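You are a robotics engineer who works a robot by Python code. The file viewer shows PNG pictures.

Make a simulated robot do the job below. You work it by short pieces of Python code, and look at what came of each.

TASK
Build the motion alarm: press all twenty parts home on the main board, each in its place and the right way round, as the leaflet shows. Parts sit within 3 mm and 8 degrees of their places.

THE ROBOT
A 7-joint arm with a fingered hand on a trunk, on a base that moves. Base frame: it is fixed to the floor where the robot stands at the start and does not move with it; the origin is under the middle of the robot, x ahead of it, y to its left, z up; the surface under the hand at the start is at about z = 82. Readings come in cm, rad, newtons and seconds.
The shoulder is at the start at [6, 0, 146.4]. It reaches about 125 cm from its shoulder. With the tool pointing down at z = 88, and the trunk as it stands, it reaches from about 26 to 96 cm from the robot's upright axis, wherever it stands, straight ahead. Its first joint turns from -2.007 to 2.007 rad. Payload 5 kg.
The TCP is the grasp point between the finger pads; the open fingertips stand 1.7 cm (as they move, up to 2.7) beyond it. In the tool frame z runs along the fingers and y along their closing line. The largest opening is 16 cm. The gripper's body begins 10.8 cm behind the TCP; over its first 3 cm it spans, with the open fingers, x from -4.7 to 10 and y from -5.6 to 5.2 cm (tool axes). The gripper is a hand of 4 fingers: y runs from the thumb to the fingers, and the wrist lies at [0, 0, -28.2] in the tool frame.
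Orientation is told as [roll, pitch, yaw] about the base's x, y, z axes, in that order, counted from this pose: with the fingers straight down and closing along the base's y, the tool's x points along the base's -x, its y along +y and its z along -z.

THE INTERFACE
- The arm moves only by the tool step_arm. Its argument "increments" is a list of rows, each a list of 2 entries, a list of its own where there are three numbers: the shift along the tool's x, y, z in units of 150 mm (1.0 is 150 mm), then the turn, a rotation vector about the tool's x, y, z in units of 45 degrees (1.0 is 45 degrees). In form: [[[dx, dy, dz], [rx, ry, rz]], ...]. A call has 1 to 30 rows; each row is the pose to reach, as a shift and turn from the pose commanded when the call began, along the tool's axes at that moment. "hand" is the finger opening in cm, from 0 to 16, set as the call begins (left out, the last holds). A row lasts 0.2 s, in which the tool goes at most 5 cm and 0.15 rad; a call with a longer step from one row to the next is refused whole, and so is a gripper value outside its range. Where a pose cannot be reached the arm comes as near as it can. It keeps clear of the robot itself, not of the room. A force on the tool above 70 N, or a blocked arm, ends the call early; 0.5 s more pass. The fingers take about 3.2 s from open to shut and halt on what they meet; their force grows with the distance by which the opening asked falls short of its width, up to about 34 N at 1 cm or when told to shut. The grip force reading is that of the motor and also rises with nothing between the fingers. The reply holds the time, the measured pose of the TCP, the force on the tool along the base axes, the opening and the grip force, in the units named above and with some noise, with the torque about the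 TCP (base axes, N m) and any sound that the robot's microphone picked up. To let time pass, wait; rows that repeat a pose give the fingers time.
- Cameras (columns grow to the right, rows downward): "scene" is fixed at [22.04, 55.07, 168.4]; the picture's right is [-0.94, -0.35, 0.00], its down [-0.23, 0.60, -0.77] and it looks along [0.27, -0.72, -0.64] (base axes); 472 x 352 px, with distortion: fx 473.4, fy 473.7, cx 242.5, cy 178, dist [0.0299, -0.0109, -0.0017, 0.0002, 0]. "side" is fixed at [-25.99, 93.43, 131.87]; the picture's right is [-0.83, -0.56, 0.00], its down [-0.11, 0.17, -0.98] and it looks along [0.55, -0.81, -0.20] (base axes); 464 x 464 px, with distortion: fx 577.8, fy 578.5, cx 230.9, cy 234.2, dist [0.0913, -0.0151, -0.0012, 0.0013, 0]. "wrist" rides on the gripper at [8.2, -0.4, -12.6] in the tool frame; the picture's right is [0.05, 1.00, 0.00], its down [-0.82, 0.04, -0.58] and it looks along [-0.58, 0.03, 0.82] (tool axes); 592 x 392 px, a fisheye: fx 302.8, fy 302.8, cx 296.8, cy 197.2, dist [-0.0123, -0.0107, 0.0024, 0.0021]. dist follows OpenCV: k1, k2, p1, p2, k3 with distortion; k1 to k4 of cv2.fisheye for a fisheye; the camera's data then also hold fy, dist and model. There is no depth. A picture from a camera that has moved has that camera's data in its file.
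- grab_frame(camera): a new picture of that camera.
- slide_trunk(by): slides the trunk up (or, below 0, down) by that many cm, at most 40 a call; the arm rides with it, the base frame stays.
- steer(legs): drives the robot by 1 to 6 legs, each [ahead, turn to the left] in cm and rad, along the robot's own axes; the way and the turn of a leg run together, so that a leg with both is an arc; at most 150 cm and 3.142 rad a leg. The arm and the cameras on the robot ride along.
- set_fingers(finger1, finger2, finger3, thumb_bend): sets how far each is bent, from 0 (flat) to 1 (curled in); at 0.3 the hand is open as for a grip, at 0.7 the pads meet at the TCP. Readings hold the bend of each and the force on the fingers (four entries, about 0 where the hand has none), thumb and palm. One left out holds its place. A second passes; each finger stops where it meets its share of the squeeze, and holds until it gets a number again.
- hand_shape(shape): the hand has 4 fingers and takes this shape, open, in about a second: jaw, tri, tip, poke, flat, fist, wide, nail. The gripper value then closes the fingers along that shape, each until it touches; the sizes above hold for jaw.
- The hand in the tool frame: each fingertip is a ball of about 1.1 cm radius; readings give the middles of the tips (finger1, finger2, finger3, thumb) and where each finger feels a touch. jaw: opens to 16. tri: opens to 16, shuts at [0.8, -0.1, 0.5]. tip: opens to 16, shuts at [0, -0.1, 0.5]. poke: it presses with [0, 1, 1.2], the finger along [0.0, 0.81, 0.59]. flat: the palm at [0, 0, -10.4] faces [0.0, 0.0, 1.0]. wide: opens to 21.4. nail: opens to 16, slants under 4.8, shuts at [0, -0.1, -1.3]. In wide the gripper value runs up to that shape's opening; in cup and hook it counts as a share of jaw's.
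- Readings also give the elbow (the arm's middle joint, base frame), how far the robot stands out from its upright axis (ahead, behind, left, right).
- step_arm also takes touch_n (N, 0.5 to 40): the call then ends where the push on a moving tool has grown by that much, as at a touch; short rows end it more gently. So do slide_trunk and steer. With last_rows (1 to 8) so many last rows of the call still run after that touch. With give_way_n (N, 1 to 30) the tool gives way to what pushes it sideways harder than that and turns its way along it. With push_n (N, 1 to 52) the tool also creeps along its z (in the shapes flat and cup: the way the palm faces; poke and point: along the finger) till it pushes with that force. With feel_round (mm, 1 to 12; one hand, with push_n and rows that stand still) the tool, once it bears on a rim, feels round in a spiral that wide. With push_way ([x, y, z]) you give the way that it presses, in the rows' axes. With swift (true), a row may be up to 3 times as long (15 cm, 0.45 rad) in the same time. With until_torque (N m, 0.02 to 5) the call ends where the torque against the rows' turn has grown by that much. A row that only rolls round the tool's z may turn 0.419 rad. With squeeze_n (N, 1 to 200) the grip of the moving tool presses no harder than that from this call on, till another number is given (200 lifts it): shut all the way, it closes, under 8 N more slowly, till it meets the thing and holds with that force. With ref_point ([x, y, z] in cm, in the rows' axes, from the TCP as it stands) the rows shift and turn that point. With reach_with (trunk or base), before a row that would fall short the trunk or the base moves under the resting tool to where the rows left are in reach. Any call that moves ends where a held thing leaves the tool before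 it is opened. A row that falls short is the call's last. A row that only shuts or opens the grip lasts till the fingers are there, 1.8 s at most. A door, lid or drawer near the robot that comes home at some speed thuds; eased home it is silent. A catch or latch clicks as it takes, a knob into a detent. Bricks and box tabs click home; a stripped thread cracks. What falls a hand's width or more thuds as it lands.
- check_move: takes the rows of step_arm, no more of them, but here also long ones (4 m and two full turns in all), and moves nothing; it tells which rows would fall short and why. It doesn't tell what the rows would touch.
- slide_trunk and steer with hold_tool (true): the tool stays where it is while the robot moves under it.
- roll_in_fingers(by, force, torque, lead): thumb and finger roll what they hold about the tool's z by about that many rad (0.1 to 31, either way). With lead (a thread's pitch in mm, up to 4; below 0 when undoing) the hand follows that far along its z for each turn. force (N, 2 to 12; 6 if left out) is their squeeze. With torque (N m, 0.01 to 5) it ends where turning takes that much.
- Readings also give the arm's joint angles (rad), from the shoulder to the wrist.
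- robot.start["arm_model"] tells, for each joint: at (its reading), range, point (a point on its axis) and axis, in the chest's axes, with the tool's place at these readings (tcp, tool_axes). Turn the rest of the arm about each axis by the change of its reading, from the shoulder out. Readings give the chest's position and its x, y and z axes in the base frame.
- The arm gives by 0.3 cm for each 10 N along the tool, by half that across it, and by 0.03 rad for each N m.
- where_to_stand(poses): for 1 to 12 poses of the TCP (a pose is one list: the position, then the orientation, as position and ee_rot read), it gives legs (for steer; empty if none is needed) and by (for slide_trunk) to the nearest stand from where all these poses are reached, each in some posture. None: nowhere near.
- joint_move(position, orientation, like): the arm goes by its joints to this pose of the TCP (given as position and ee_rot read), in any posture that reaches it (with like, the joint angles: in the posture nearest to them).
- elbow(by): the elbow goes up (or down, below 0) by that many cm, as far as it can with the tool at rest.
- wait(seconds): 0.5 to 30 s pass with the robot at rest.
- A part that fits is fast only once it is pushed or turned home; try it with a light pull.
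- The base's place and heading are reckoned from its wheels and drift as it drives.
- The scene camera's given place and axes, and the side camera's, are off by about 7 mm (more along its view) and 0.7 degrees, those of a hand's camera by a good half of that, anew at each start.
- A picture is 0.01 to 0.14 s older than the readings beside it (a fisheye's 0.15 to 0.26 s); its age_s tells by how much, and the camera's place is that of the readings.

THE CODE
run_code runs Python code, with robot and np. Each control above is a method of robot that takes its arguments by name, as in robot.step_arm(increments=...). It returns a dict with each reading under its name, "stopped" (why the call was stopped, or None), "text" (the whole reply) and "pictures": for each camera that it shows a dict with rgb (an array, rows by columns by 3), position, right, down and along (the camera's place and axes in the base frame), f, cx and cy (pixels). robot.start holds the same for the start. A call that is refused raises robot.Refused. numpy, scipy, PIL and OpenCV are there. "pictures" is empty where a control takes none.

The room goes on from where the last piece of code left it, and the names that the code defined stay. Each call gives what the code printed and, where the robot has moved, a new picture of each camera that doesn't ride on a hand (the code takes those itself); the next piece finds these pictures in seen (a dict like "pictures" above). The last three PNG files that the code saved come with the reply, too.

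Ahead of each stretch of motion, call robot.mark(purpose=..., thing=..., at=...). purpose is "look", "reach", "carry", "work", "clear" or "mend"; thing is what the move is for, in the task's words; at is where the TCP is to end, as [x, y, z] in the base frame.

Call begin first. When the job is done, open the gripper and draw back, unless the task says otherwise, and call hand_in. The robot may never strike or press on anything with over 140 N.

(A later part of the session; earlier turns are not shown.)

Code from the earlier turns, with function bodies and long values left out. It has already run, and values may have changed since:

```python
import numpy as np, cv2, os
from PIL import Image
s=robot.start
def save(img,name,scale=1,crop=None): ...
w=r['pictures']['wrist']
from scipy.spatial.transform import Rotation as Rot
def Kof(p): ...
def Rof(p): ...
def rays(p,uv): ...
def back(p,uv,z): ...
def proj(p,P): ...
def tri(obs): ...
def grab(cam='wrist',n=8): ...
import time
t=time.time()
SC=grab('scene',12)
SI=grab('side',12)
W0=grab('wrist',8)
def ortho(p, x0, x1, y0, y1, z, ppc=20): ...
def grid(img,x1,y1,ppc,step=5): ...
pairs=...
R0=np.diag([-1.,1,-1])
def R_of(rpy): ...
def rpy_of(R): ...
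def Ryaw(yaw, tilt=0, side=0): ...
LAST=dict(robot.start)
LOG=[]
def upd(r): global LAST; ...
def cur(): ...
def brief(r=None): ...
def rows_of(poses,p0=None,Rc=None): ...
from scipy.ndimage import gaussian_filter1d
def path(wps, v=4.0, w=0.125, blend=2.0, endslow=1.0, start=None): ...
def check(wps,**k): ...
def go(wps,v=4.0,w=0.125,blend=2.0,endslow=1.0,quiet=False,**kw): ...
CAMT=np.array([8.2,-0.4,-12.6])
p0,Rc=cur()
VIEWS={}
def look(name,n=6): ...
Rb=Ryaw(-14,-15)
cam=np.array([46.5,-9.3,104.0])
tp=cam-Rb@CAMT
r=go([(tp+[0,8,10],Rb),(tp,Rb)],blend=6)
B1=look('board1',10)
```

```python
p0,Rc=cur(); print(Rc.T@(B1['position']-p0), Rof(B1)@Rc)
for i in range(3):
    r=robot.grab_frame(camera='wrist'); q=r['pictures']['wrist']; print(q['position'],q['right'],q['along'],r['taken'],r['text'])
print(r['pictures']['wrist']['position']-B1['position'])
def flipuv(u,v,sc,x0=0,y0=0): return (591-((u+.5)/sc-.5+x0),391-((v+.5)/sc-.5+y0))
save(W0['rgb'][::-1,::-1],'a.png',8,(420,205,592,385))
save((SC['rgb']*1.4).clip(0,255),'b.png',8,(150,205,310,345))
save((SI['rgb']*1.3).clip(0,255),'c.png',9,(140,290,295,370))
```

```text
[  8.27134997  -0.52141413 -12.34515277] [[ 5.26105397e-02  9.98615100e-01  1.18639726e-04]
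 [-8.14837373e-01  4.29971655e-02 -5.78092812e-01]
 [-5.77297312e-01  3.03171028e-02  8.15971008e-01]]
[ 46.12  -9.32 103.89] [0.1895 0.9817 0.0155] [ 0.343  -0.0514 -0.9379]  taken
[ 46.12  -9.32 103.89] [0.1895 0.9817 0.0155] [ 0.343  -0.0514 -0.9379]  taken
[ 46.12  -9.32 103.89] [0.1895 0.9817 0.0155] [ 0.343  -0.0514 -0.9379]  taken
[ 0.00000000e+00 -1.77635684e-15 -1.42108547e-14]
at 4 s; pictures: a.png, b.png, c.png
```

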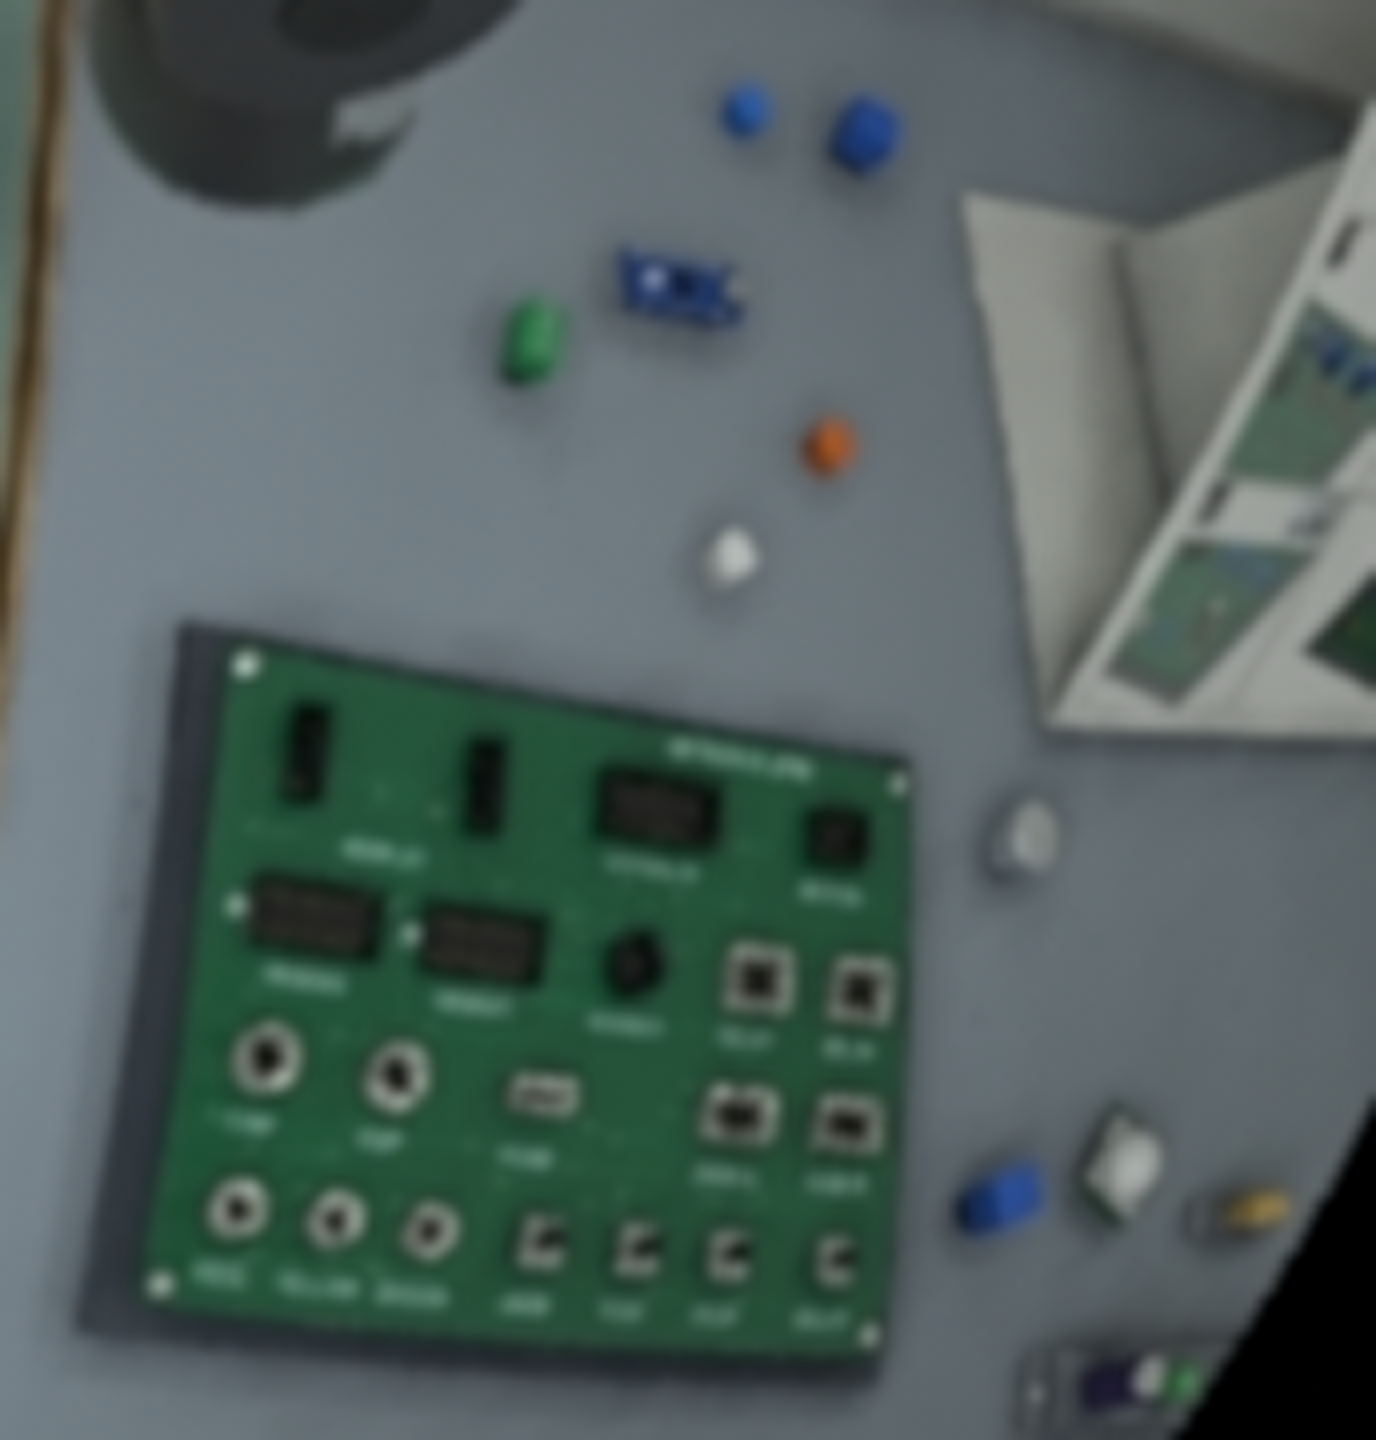

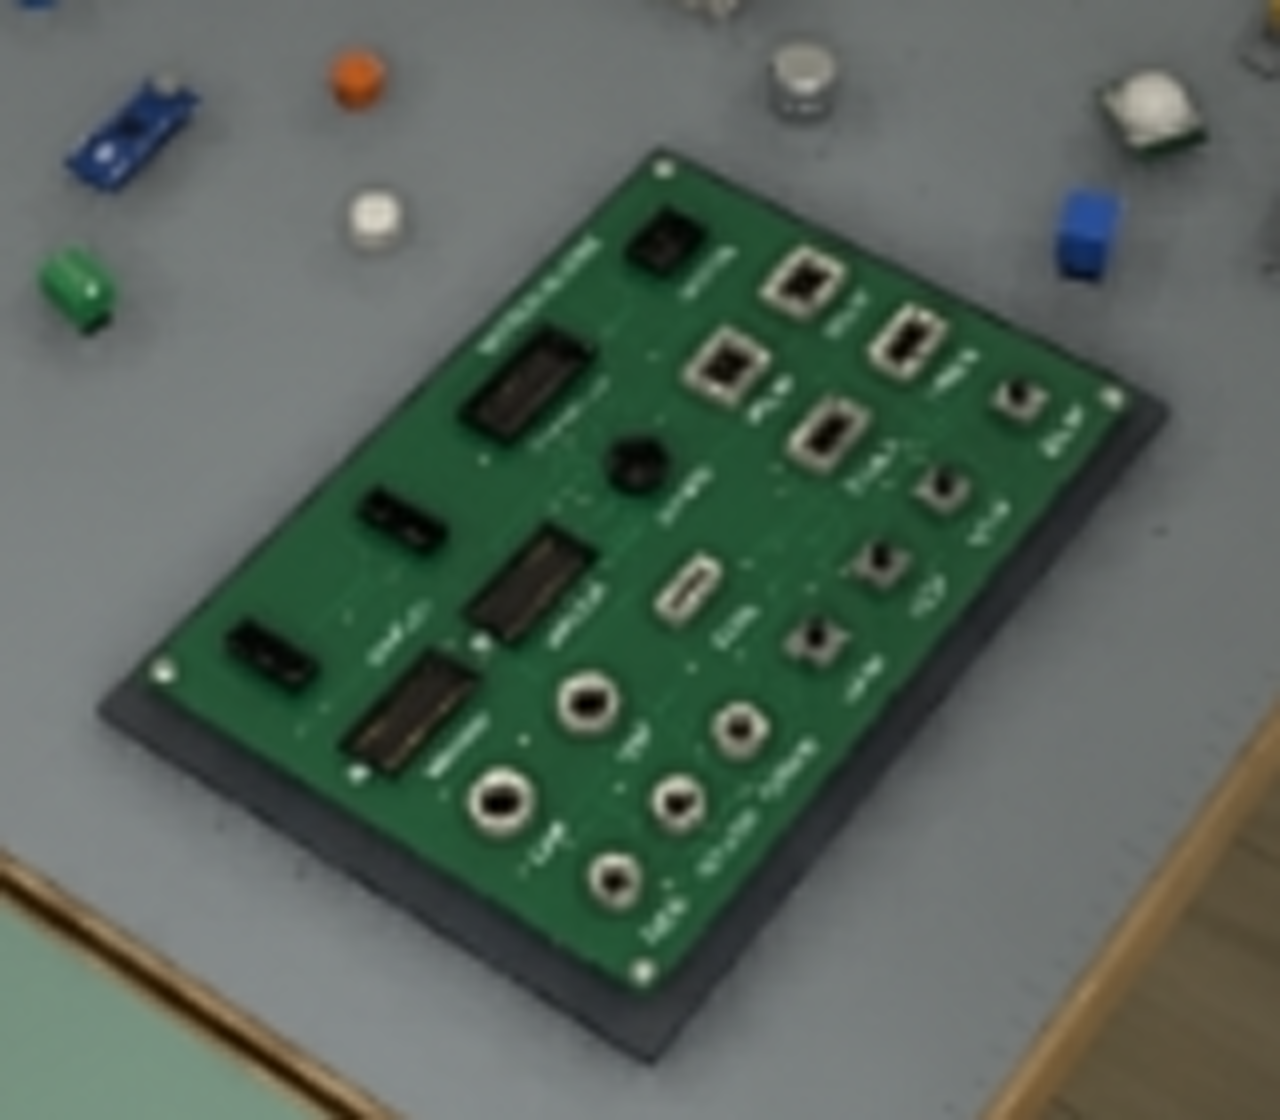

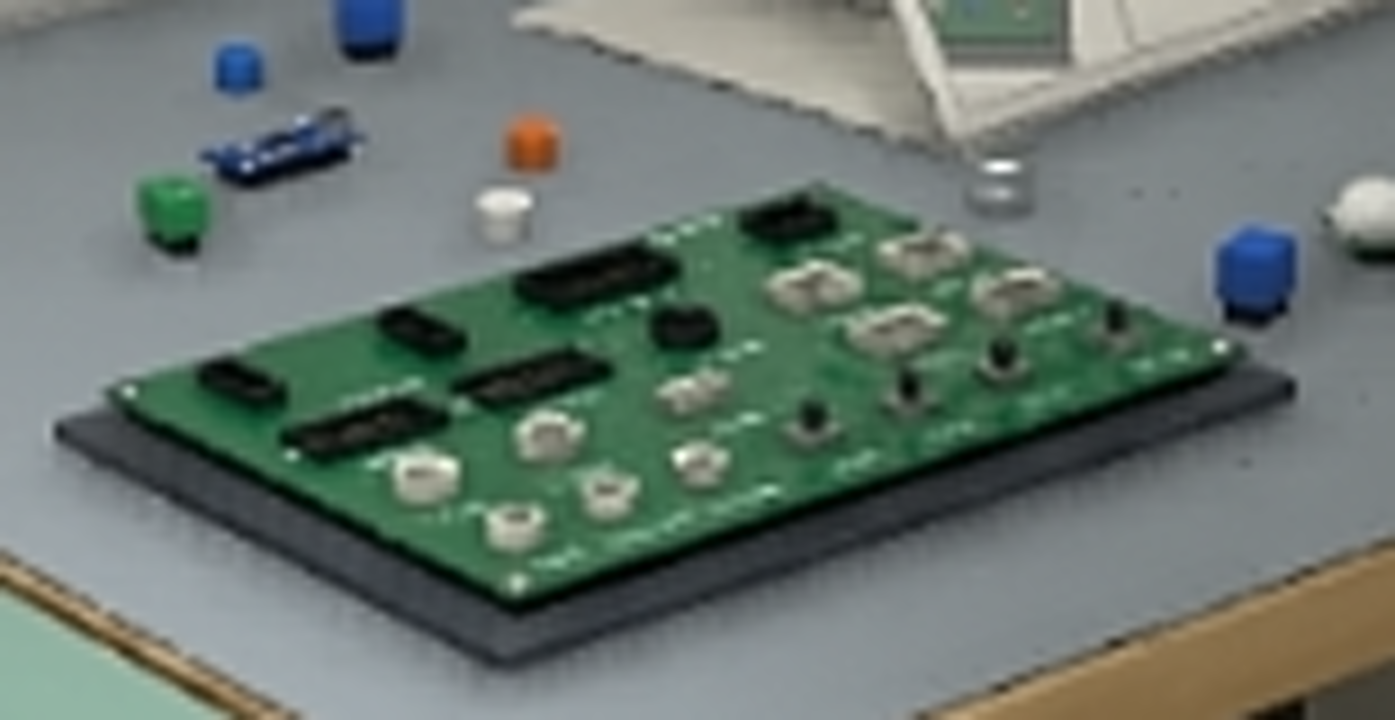

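```python
def blob(p,uv,rad=3,sign=1):
    g=p['rgb'].mean(2).astype(np.float32); u,v=uv
    for it in range(4):
        pa=cv2.getRectSubPix(g,(2*rad+1,2*rad+1),(float(u),float(v)))*sign
        wgt=np.clip(pa-(np.percentile(pa,30)*.6+pa.max()*.4),0,None); yy,xx=np.mgrid[-rad:rad+1,-rad:rad+1]
        u+=(wgt*xx).sum()/wgt.sum(); v+=(wgt*yy).sum()/wgt.sum()
    return (u,v)
cu=lambda u,v,sc,x0=0,y0=0:((u+.5)/sc-.5+x0,(v+.5)/sc-.5+y0)
F={'sBL':((160,1283),(298,872),(644,971),(517,582)),'sBR':((870,1335),(1077,937),(1112,397),(1219,346)),'sTR':((899,785),(1067,417),(663,168),None),'sTL':((246,664),None,(163,671),(130,391)),'dot2':((409,934),(494,590),(481,642),None),'dot1':((236,905),None,(359,773),(291,455)),'white':((735,553),(878,250),(375,212),(504,200))}
OB={}
for k,(a,b,c,d) in F.items():
    o={'W0':blob(W0,flipuv(*a,8,420,205))}
    if b: o['B1']=blob(B1,flipuv(*b,2.5),4 if k!='white' else 10)
    o['SC']=blob(SC,cu(*c,8,150,205),2 if k!='white' else 4)
    if d: o['SI']=cu(*d,9,140,290)
    OB[k]=o
    if b: print(k,'wrist',*tri([(W0,o['W0']),(B1,o['B1'])]))
    if d: print(k,'fixed',*tri([(SC,o['SC']),(SI,o['SI'])]))
print('leafBL',tri([(W0,flipuv(1045,728,8,420,205)),(B1,flipuv(1242,372,2.5))]))
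```

```text
sBL wrist [43.93322994  4.9038196  83.27929125] [0.03, 0.03]
sBL fixed [44.14123538  3.73605303 82.70323879] [0.09, 0.09]
sBR wrist [ 38.17701734 -17.13250687  84.78021057] [0.73, 0.73]
sBR fixed [ 38.45841333 -19.17852425  82.53308145] [0.06, 0.06]
sTR wrist [ 52.23199191 -18.41539993  88.65014858] [0.41, 0.41]
sTL fixed [60.08196577 -0.53441583 82.47137438] [0.2, 0.2]
dot2 wrist [51.85675288 -2.96893469 83.32480531] [0.03, 0.03]
dot1 fixed [53.55933123  0.77076726 82.66517586] [0.16, 0.16]
white wrist [ 61.40526501 -16.96066649  82.98700073] [0.01, 0.01]
white fixed [ 62.39955369 -19.12483647  81.72447087] [0.17, 0.17]
leafBL (array([ 55.03209133, -31.3026622 ,  81.27786538]), [0.24, 0.24])
at 4 s; pictures: none, as the robot has not moved
```

```python
LBL=np.array([55.0,-31.0,81.7]); LU=np.array([-0.156,-0.988,0]); LU/=np.linalg.norm(LU)
LH=np.array([-LU[1],LU[0],0]); LV=LH*np.sin(np.radians(30.5))+np.array([0,0,np.cos(np.radians(30.5))]); LN=np.cross(LU,LV); print(LV,LN)
def leafpose(u,v,d,tilt=26,yaw=-9):
    R=Ryaw(yaw,tilt); c=LBL+u*LU+v*LV+d*LN; t=c-R@CAMT
    tips=np.array([[3,9.1,.6],[0,9.1,.6],[-3,9.1,.6],[0,-9.3,.4]])@R.T+t
    print('tcp',t.round(1),'tip clearance',((tips-LBL)@LN-1.1).round(1),'thumb',tips[3].round(1)); return t,R
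def leafimg(p,u0,u1,v0,v1,ppc=36):
    us=u0+(np.arange(int((u1-u0)*ppc))+.5)/ppc; vs=v1-(np.arange(int((v1-v0)*ppc))+.5)/ppc
    U,V=np.meshgrid(us,vs); P=LBL+U.reshape(-1,1)*LU+V.reshape(-1,1)*LV
    uv=proj(p,P).reshape(U.shape+(2,)).astype(np.float32)
    return cv2.remap(p['rgb'].astype(np.float32),uv[...,0],uv[...,1],cv2.INTER_LANCZOS4).clip(0,255)
t,R=leafpose(14.5,19,21.5,tilt=30)
wp=[(np.array([50,-22,97.]),Ryaw(-12,5)),(t,R)]
check(wp,blend=6)
robot.mark(purpose='look',thing='leaflet',at=t.tolist())
r=go(wp,blend=6); print(r['elbow'])
LA=look('leafA',16)
save(LA['rgb'][::-1,::-1],'w.png',2.5)
save(leafimg(LA,-2,46,-2,33,30),'o.png')
p0,Rc=cur(); print(Rc.T@(LA['position']-p0))
```

```text
[ 0.5013276  -0.07915699  0.86162916] [-0.85108537  0.1343819   0.50753836]
tcp [ 57.3 -45.6 102.2] tip clearance [6.3 4.9 3.4 5.1] thumb [ 56.  -54.9 101.8]
12 rows: every row is in reach
fingertips at the last pose, as now bent (base frame): [[56.5, -36.5, 100.0], [59.1, -36.9, 101.5], [61.7, -37.3, 103.0], [56.1, -54.8, 101.8]]
t 6.8 pos [57.4, -45.64, 102.0] rpy [ -0.3 -29.8  -8.8] F [0.9, 0.1, -0.5] T [-0.01, -0.02, -0.01] w 16.01 g 0.0 stop None
[23.25, -42.14, 167.95]
[  8.29800357  -0.36106265 -12.31987705]
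at 7 s; pictures: scene, side, w.png, o.png
```

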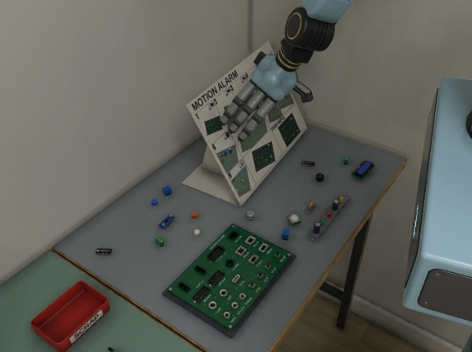

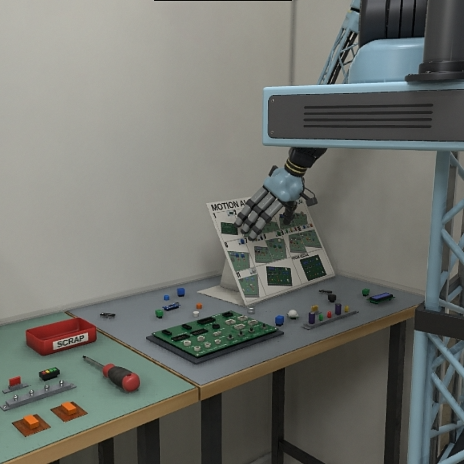

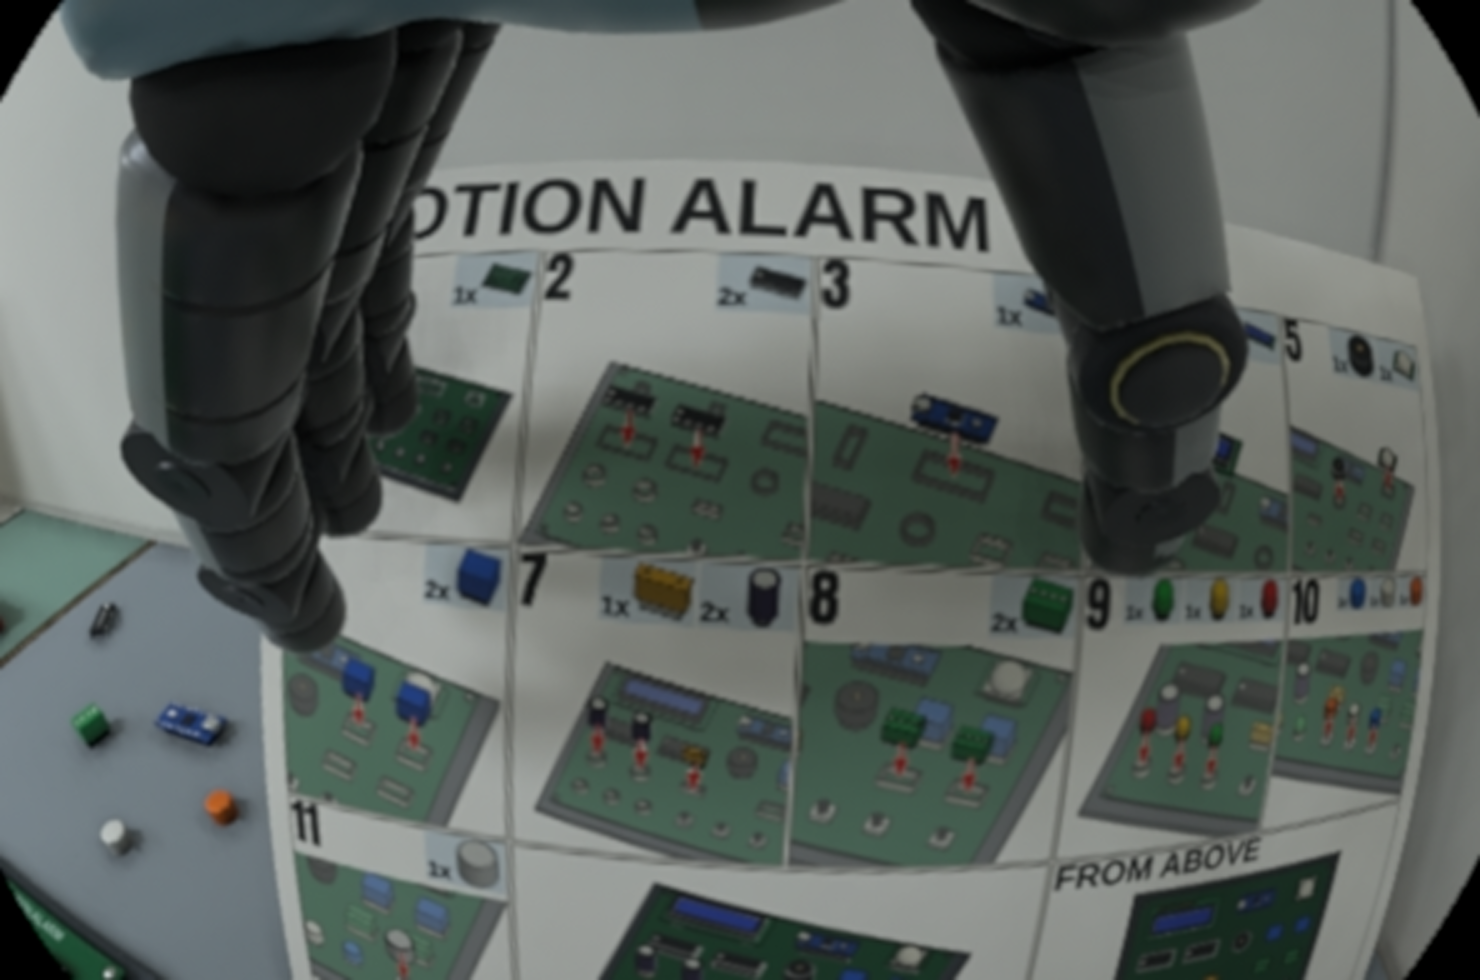

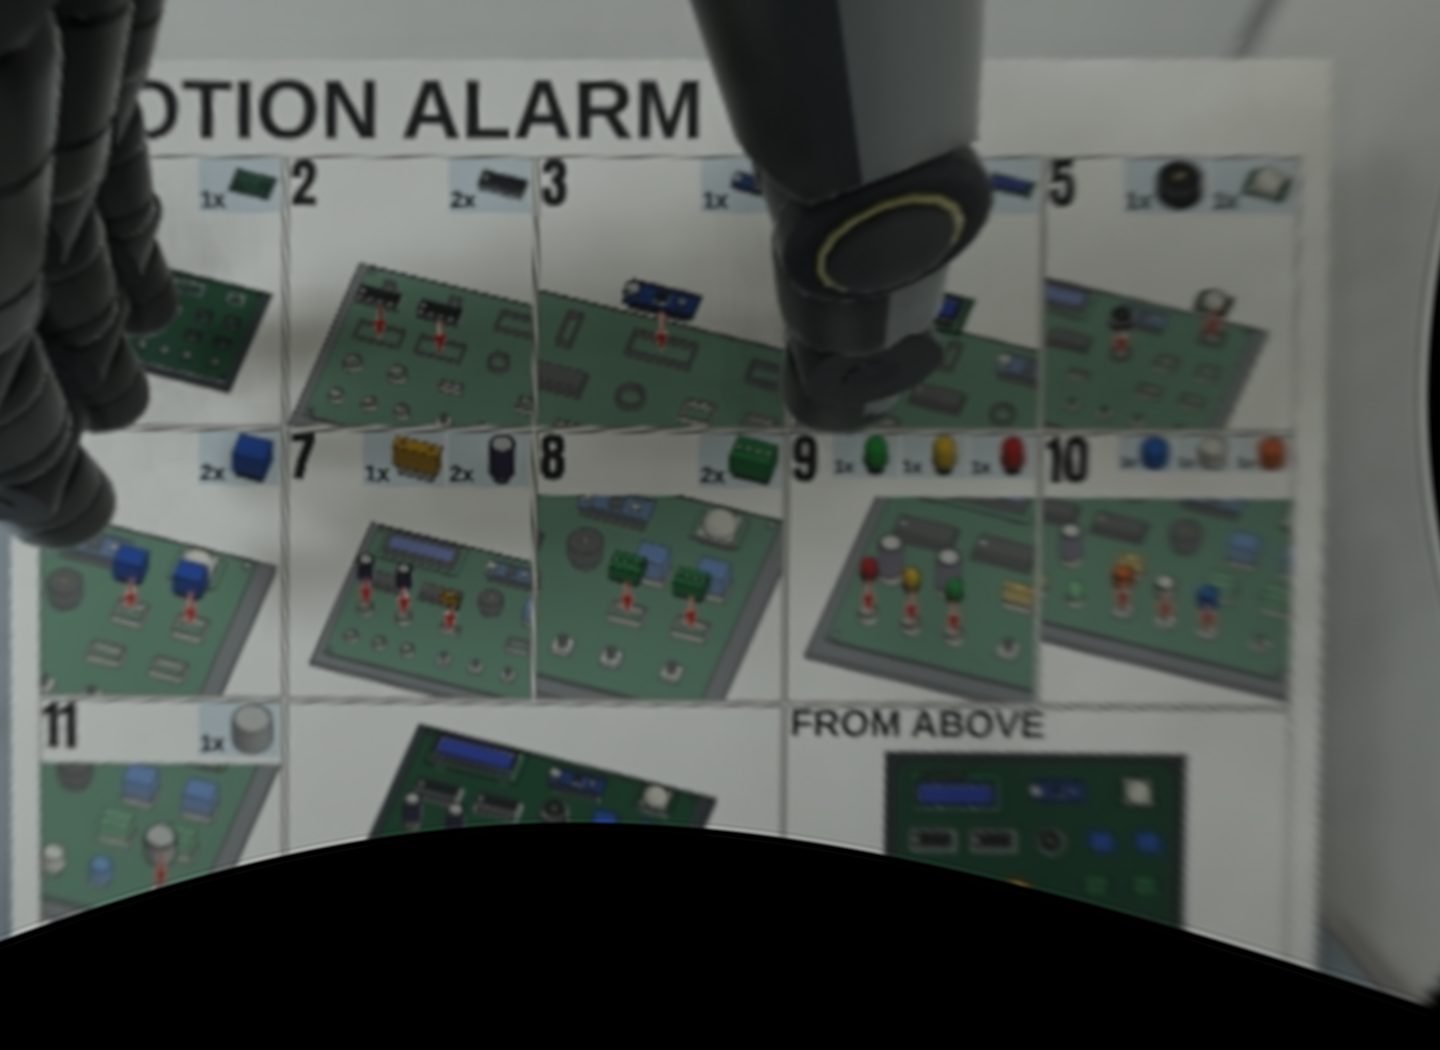

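```python
def sharp(img,sig=1.1,k=0.004):
    pad=16; a=np.pad(img.astype(np.float32),((pad,pad),(pad,pad),(0,0)),mode='reflect')
    fy=np.fft.fftfreq(a.shape[0])[:,None]; fx=np.fft.fftfreq(a.shape[1])[None,:]
    H=np.exp(-2*np.pi**2*sig**2*(fx**2+fy**2)); G=(1+k)*H/(H*H+k)
    o=np.stack([np.fft.ifft2(np.fft.fft2(a[...,c])*G).real for c in range(3)],-1)
    return o[pad:-pad,pad:-pad].clip(0,255).astype(np.float32)
def SH(p,sig=1.1,k=0.004):
    q=dict(p); q['rgb']=sharp(p['rgb'],sig,k); return q
def gam(img,g=0.7,gain=1.25): return (255*(np.clip(img*gain,0,255)/255)**g)
t=time.time(); LA=look('leafA',40); print(time.time()-t)
q=SH(LA,1.15,0.002)
save(gam(leafimg(q,7,24.5,18,28,80)),'a.png')
save(gam(leafimg(q,7,24.5,9,19,80)),'b.png')
save(gam(leafimg(q,22,42,1,19,70)),'c.png')
```

```text
20.997939825057983
at 7 s; pictures: a.png, b.png, c.png
```

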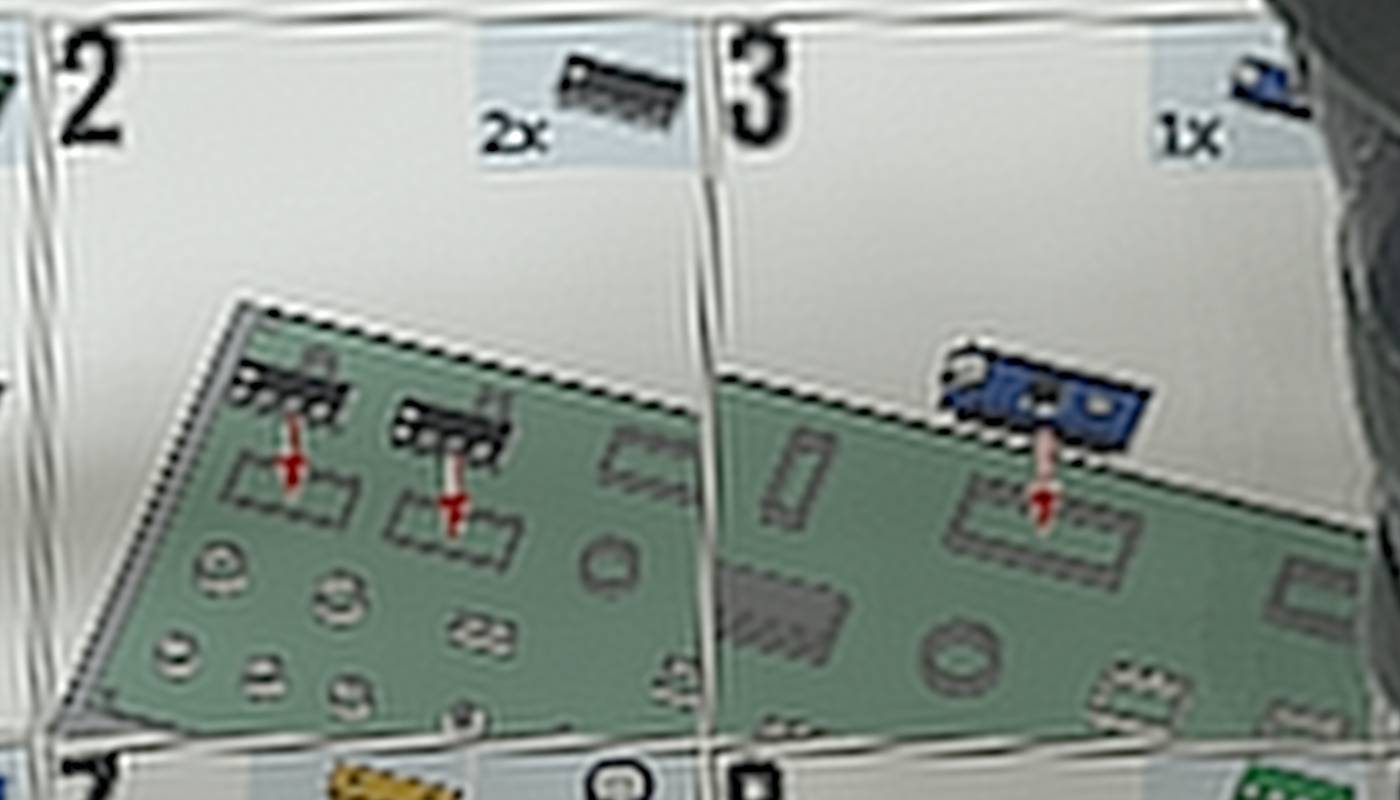

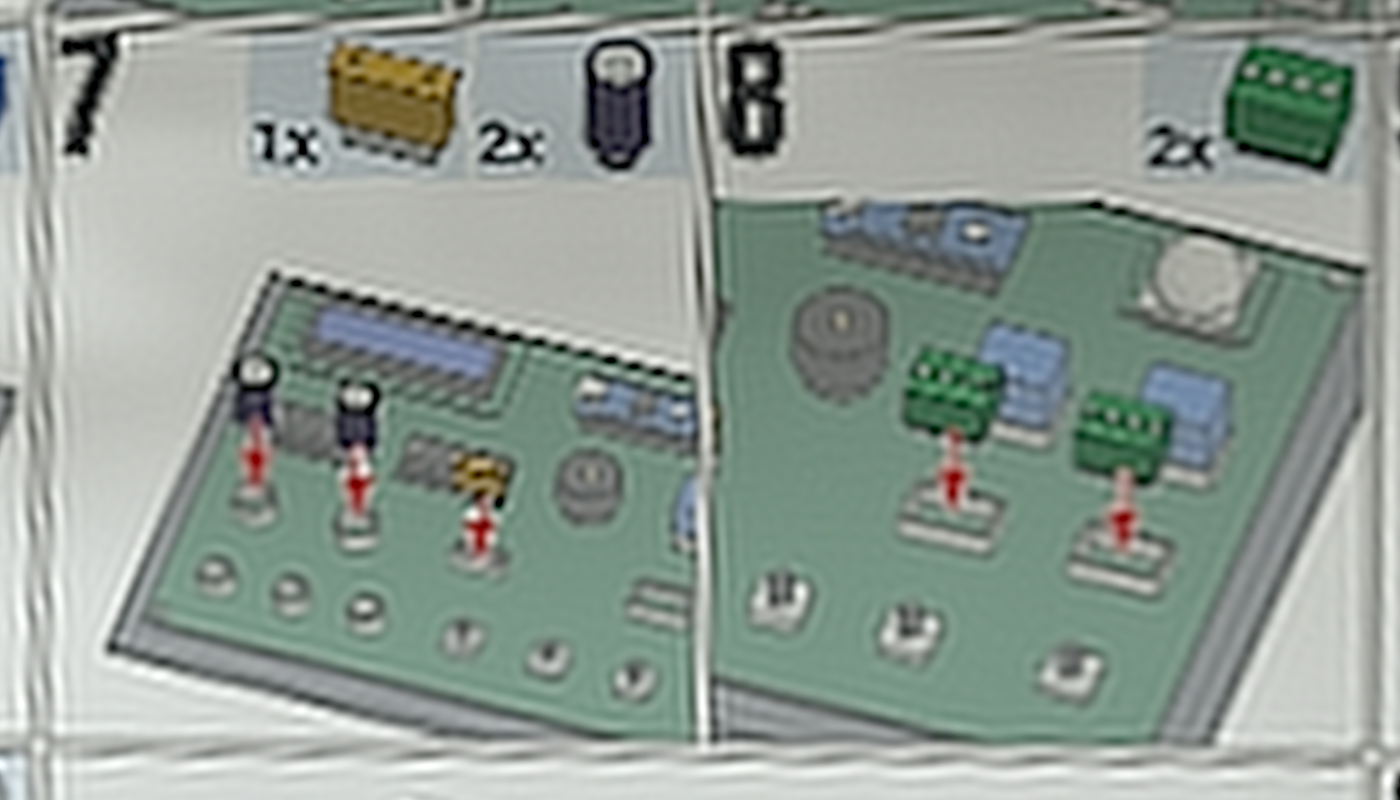

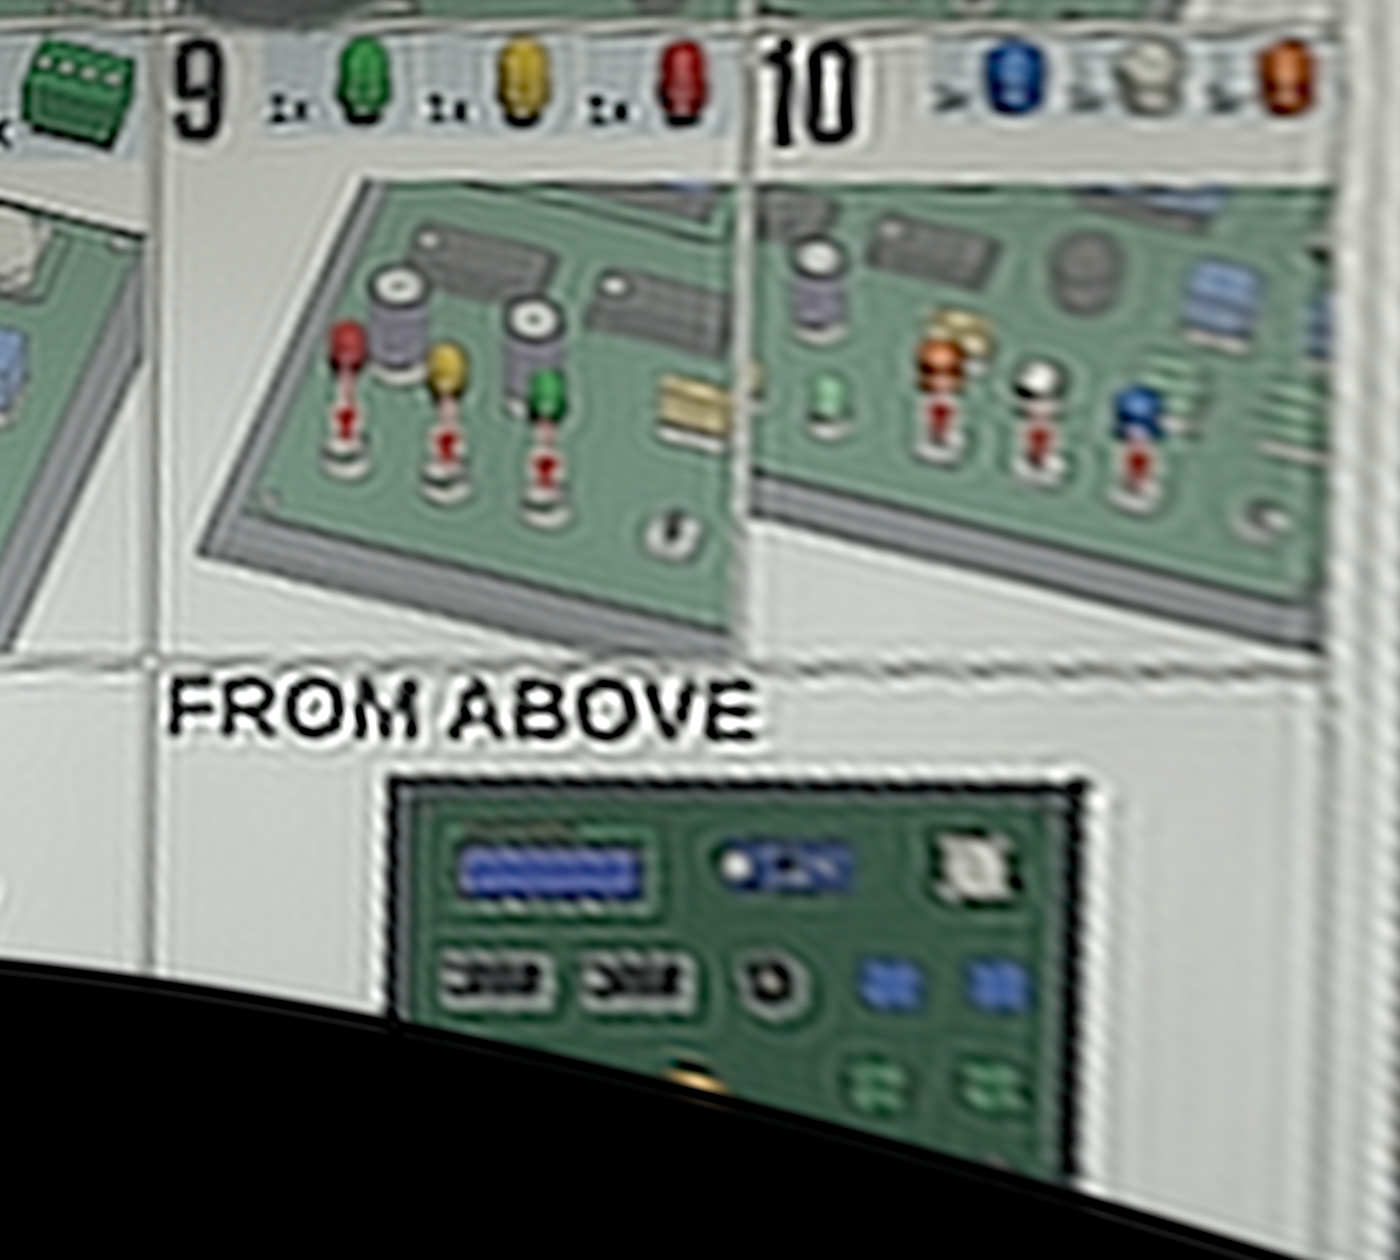

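```python
t,R=leafpose(29,12.5,20.3,tilt=30)
check([(t,R)])
robot.mark(purpose='look',thing='leaflet',at=t.tolist())
r=go([(t,R)]); print(r['elbow'])
LB=look('leafB',40)
p0,Rc=cur(); print(Rc.T@(LB['position']-p0))
q=SH(LB,1.15,0.003)
save(gam(leafimg(q,24,42,18,28,80)),'a.png')
save(gam(leafimg(q,26,39,0,9.5,110)),'b.png')
save(gam(leafimg(q,8,24,0,9.5,90)),'c.png')
```

```text
tcp [ 52.8 -59.6  96. ] tip clearance [5.1 3.7 2.2 3.9] thumb [ 51.5 -68.8  95.6]
7 rows: every row is in reach
fingertips at the last pose, as now bent (base frame): [[51.9, -50.4, 94.0], [54.4, -50.8, 95.5], [57.0, -51.2, 97.0], [51.5, -68.8, 95.6]]
t 8.6 pos [52.83, -59.72, 96.05] rpy [  0.2 -30.1  -9.1] F [-0.6, 0.3, -0.3] T [0.04, 0.01, 0.0] w 16.01 g 0.0 stop None
[14.38, -47.84, 158.66]
[  8.33763611  -0.49596835 -12.51988976]
at 9 s; pictures: scene, side, a.png, b.png, c.png
```

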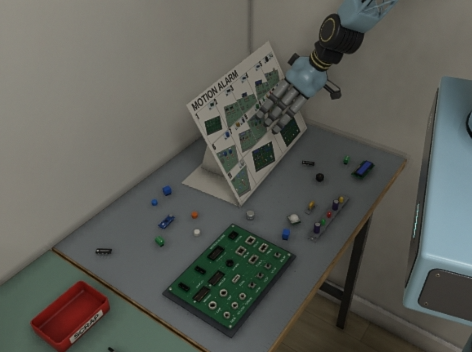

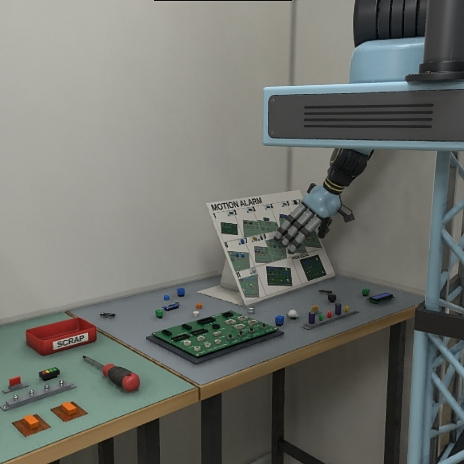

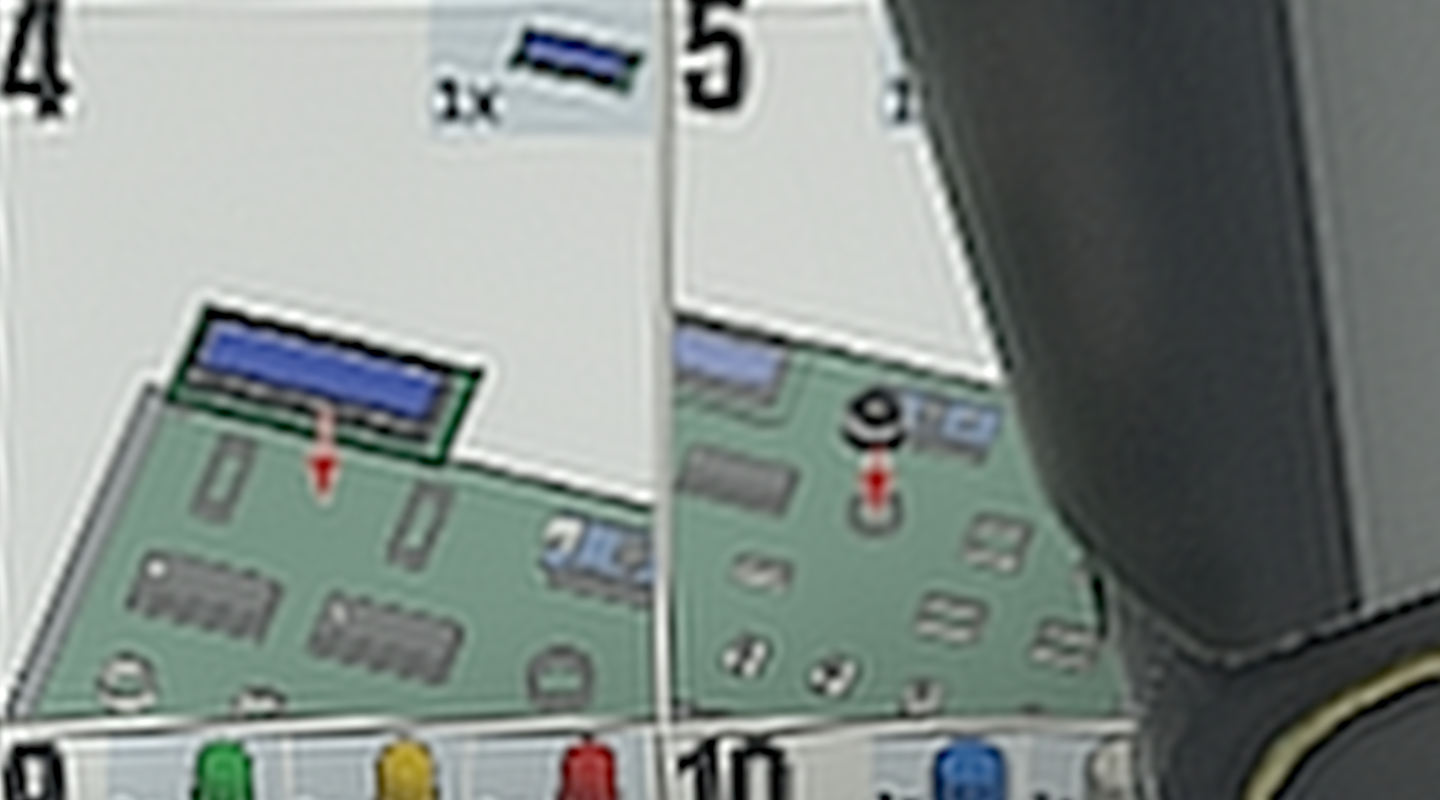

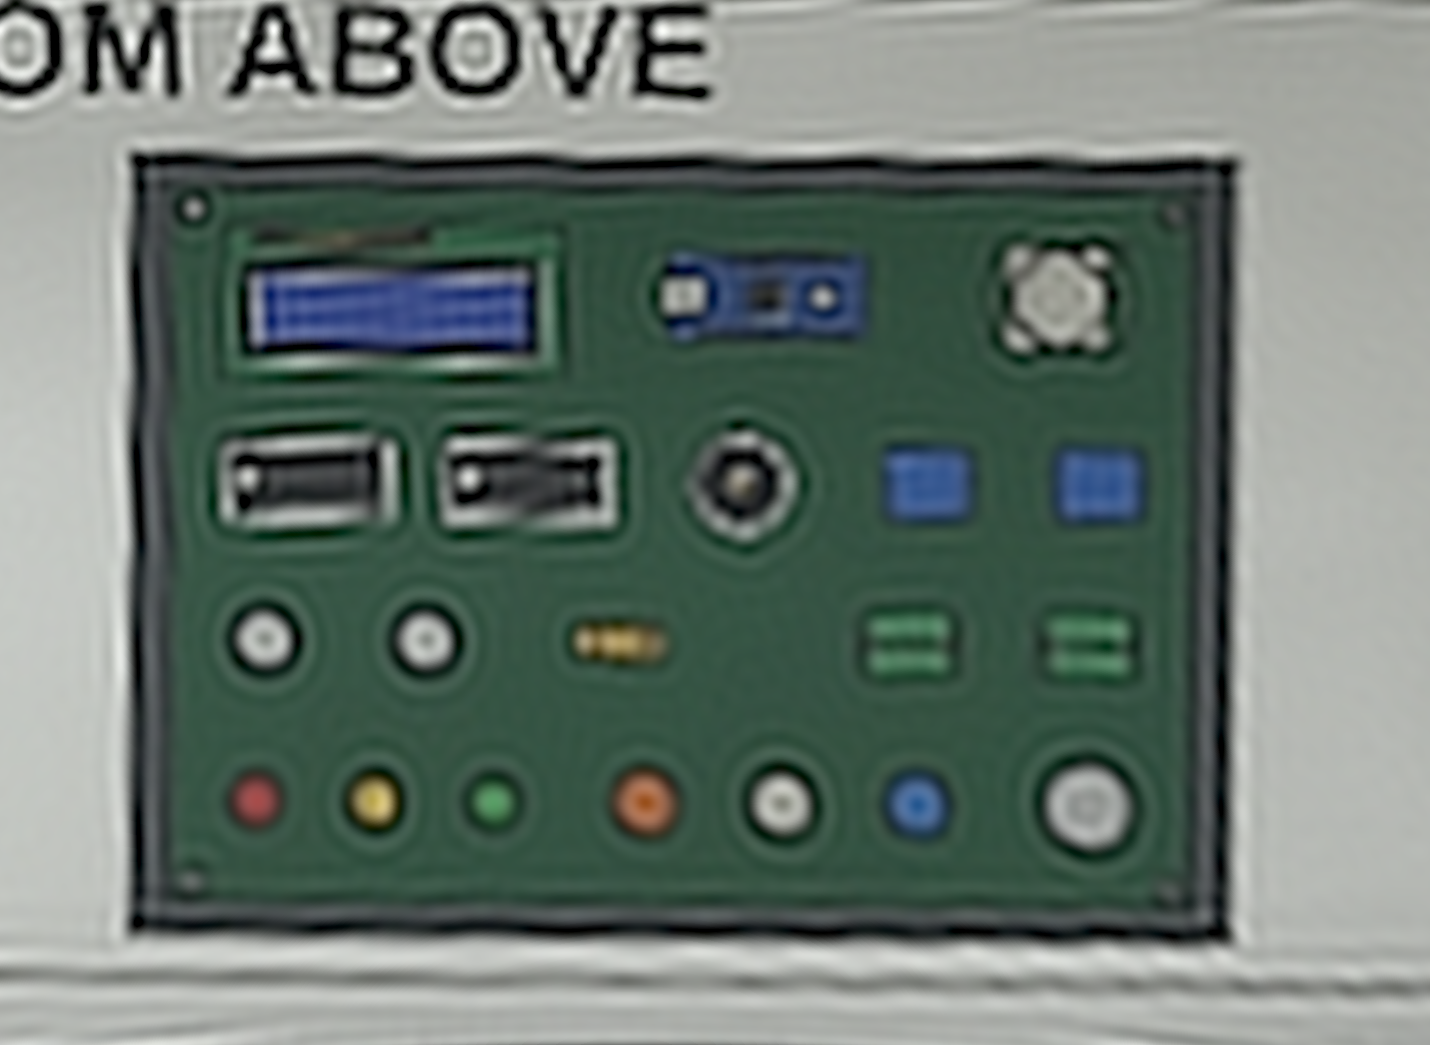

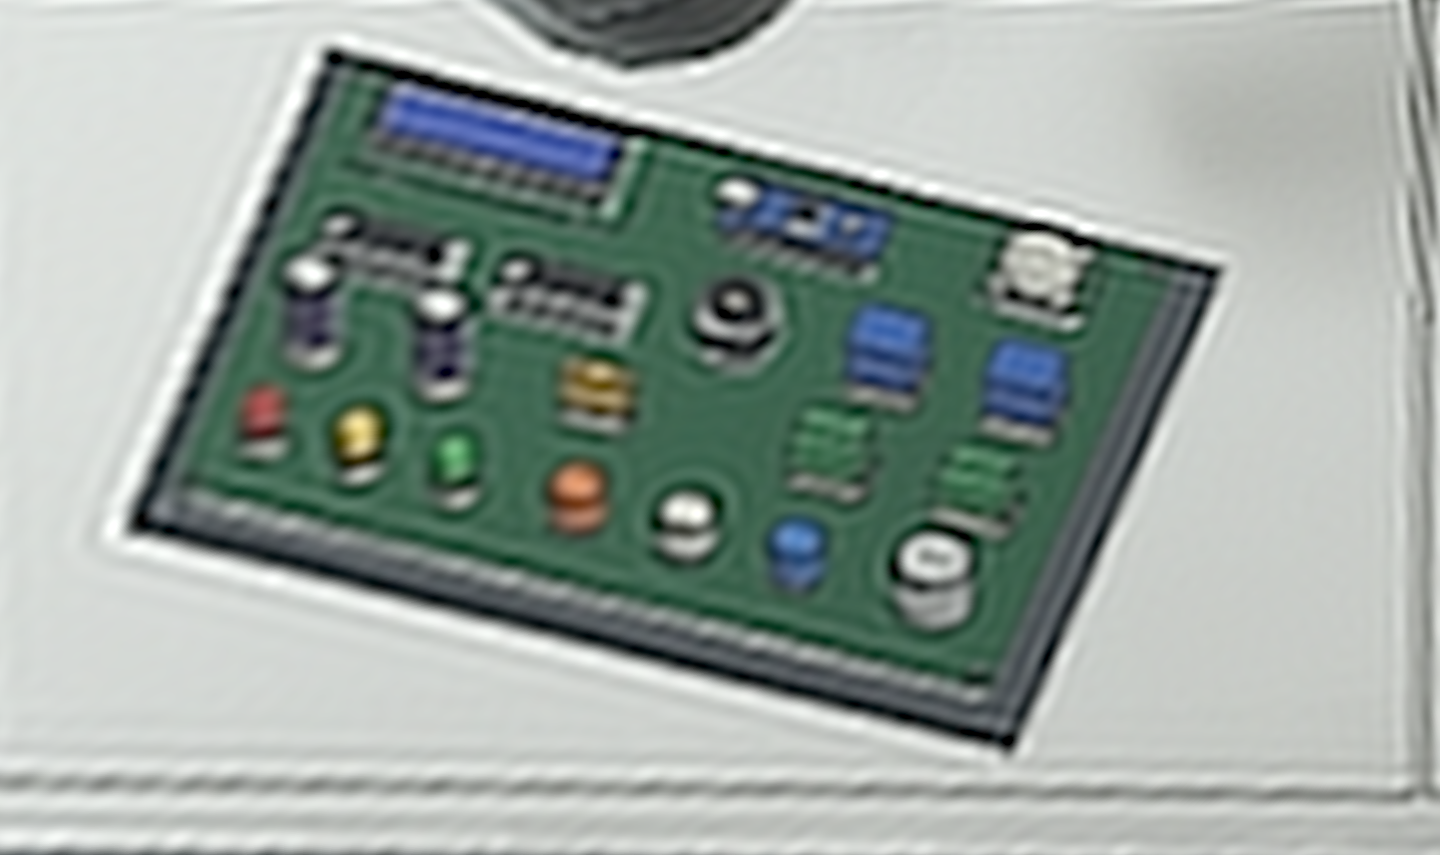

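```python
t=np.array([43.2,-53.8,90.0]); R=Ryaw(9)
check([(t,R)])
robot.mark(purpose='reach',thing='memory chip',at=[43.2,-53.8,83.0])
r=go([(t,R)])
C1=look('c1_jaw',12)
p0,Rc=cur(); print(Rc.T@(C1['position']-p0))
r=upd(robot.hand_shape(shape='nail')); print(r['text'])
C1b=look('c1_nail',8)
p0,Rc=cur(); print(Rc.T@(C1b['position']-p0), C1b['position']-C1['position'])
save(gam(SH(C1,1.1,0.01)['rgb'][::-1,::-1],.8,1.1),'a.png',2.5)
save(C1b['rgb'][::-1,::-1],'b.png',2)
save(grid(gam(ortho(SH(C1,1.1,0.006),36,48,-60,-46,82.5,80),.7,1.2),48,-46,80,1),'c.png')
```

```text
8 rows: every row is in reach
fingertips at the last pose, as now bent (base frame): [[38.8, -45.3, 89.3], [41.7, -44.8, 89.3], [44.7, -44.4, 89.3], [44.5, -62.8, 89.5]]
t 10.9 pos [43.24, -53.69, 90.01] rpy [ 0.2 -0.2  8.9] F [-0.2, 1.0, -0.3] T [-0.01, 0.02, 0.02] w 16.01 g 0.0 stop None
[  8.17206877  -0.53979006 -12.47683127]
clock: 11.8
position: [43.21, -53.72, 89.98]
ee_rot: [0.003, -0.001, 0.153]
ft_force: [0.0, 0.2, 0.5]
ft_torque: [0.0, -0.05, -0.03]
gripper_width: 16.01
grasp_force: 0.2
shape: nail
bend: [0.04, 0.3, 0.04, 0.25]
finger forces: [0.0, 0.1, 0.0, 0.0, 0.0, 0.1]
fingertips: [[2.95, 12.18, -1.17], [0.03, 9.02, 0.6], [-2.94, 12.27, -1.21], [0.04, -9.32, 0.43]]
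joint angles: [1.059, 1.192, 0.12, 1.66, -0.363, 0.312, -2.395]
elbow: [29.91, -41.79, 160.5]
trunk travel left (down, up): [-81.9, 17.1]
robot x, y, heading: [0.03, -0.16, 0.001]
stands out: [49.9, 31.0, 35.0, 64.7]
chest position: [0.01, -0.05, 146.24]
chest axes: [[1.0, 0.0, -0.0001], [0.0, 1.0, 0.0002], [0.0001, -0.0002, 1.0]]
[  8.18438854  -0.56034431 -12.46992777] [-0.02 -0.02 -0.02]
at 12 s; pictures: scene, side, a.png, b.png, c.png
```

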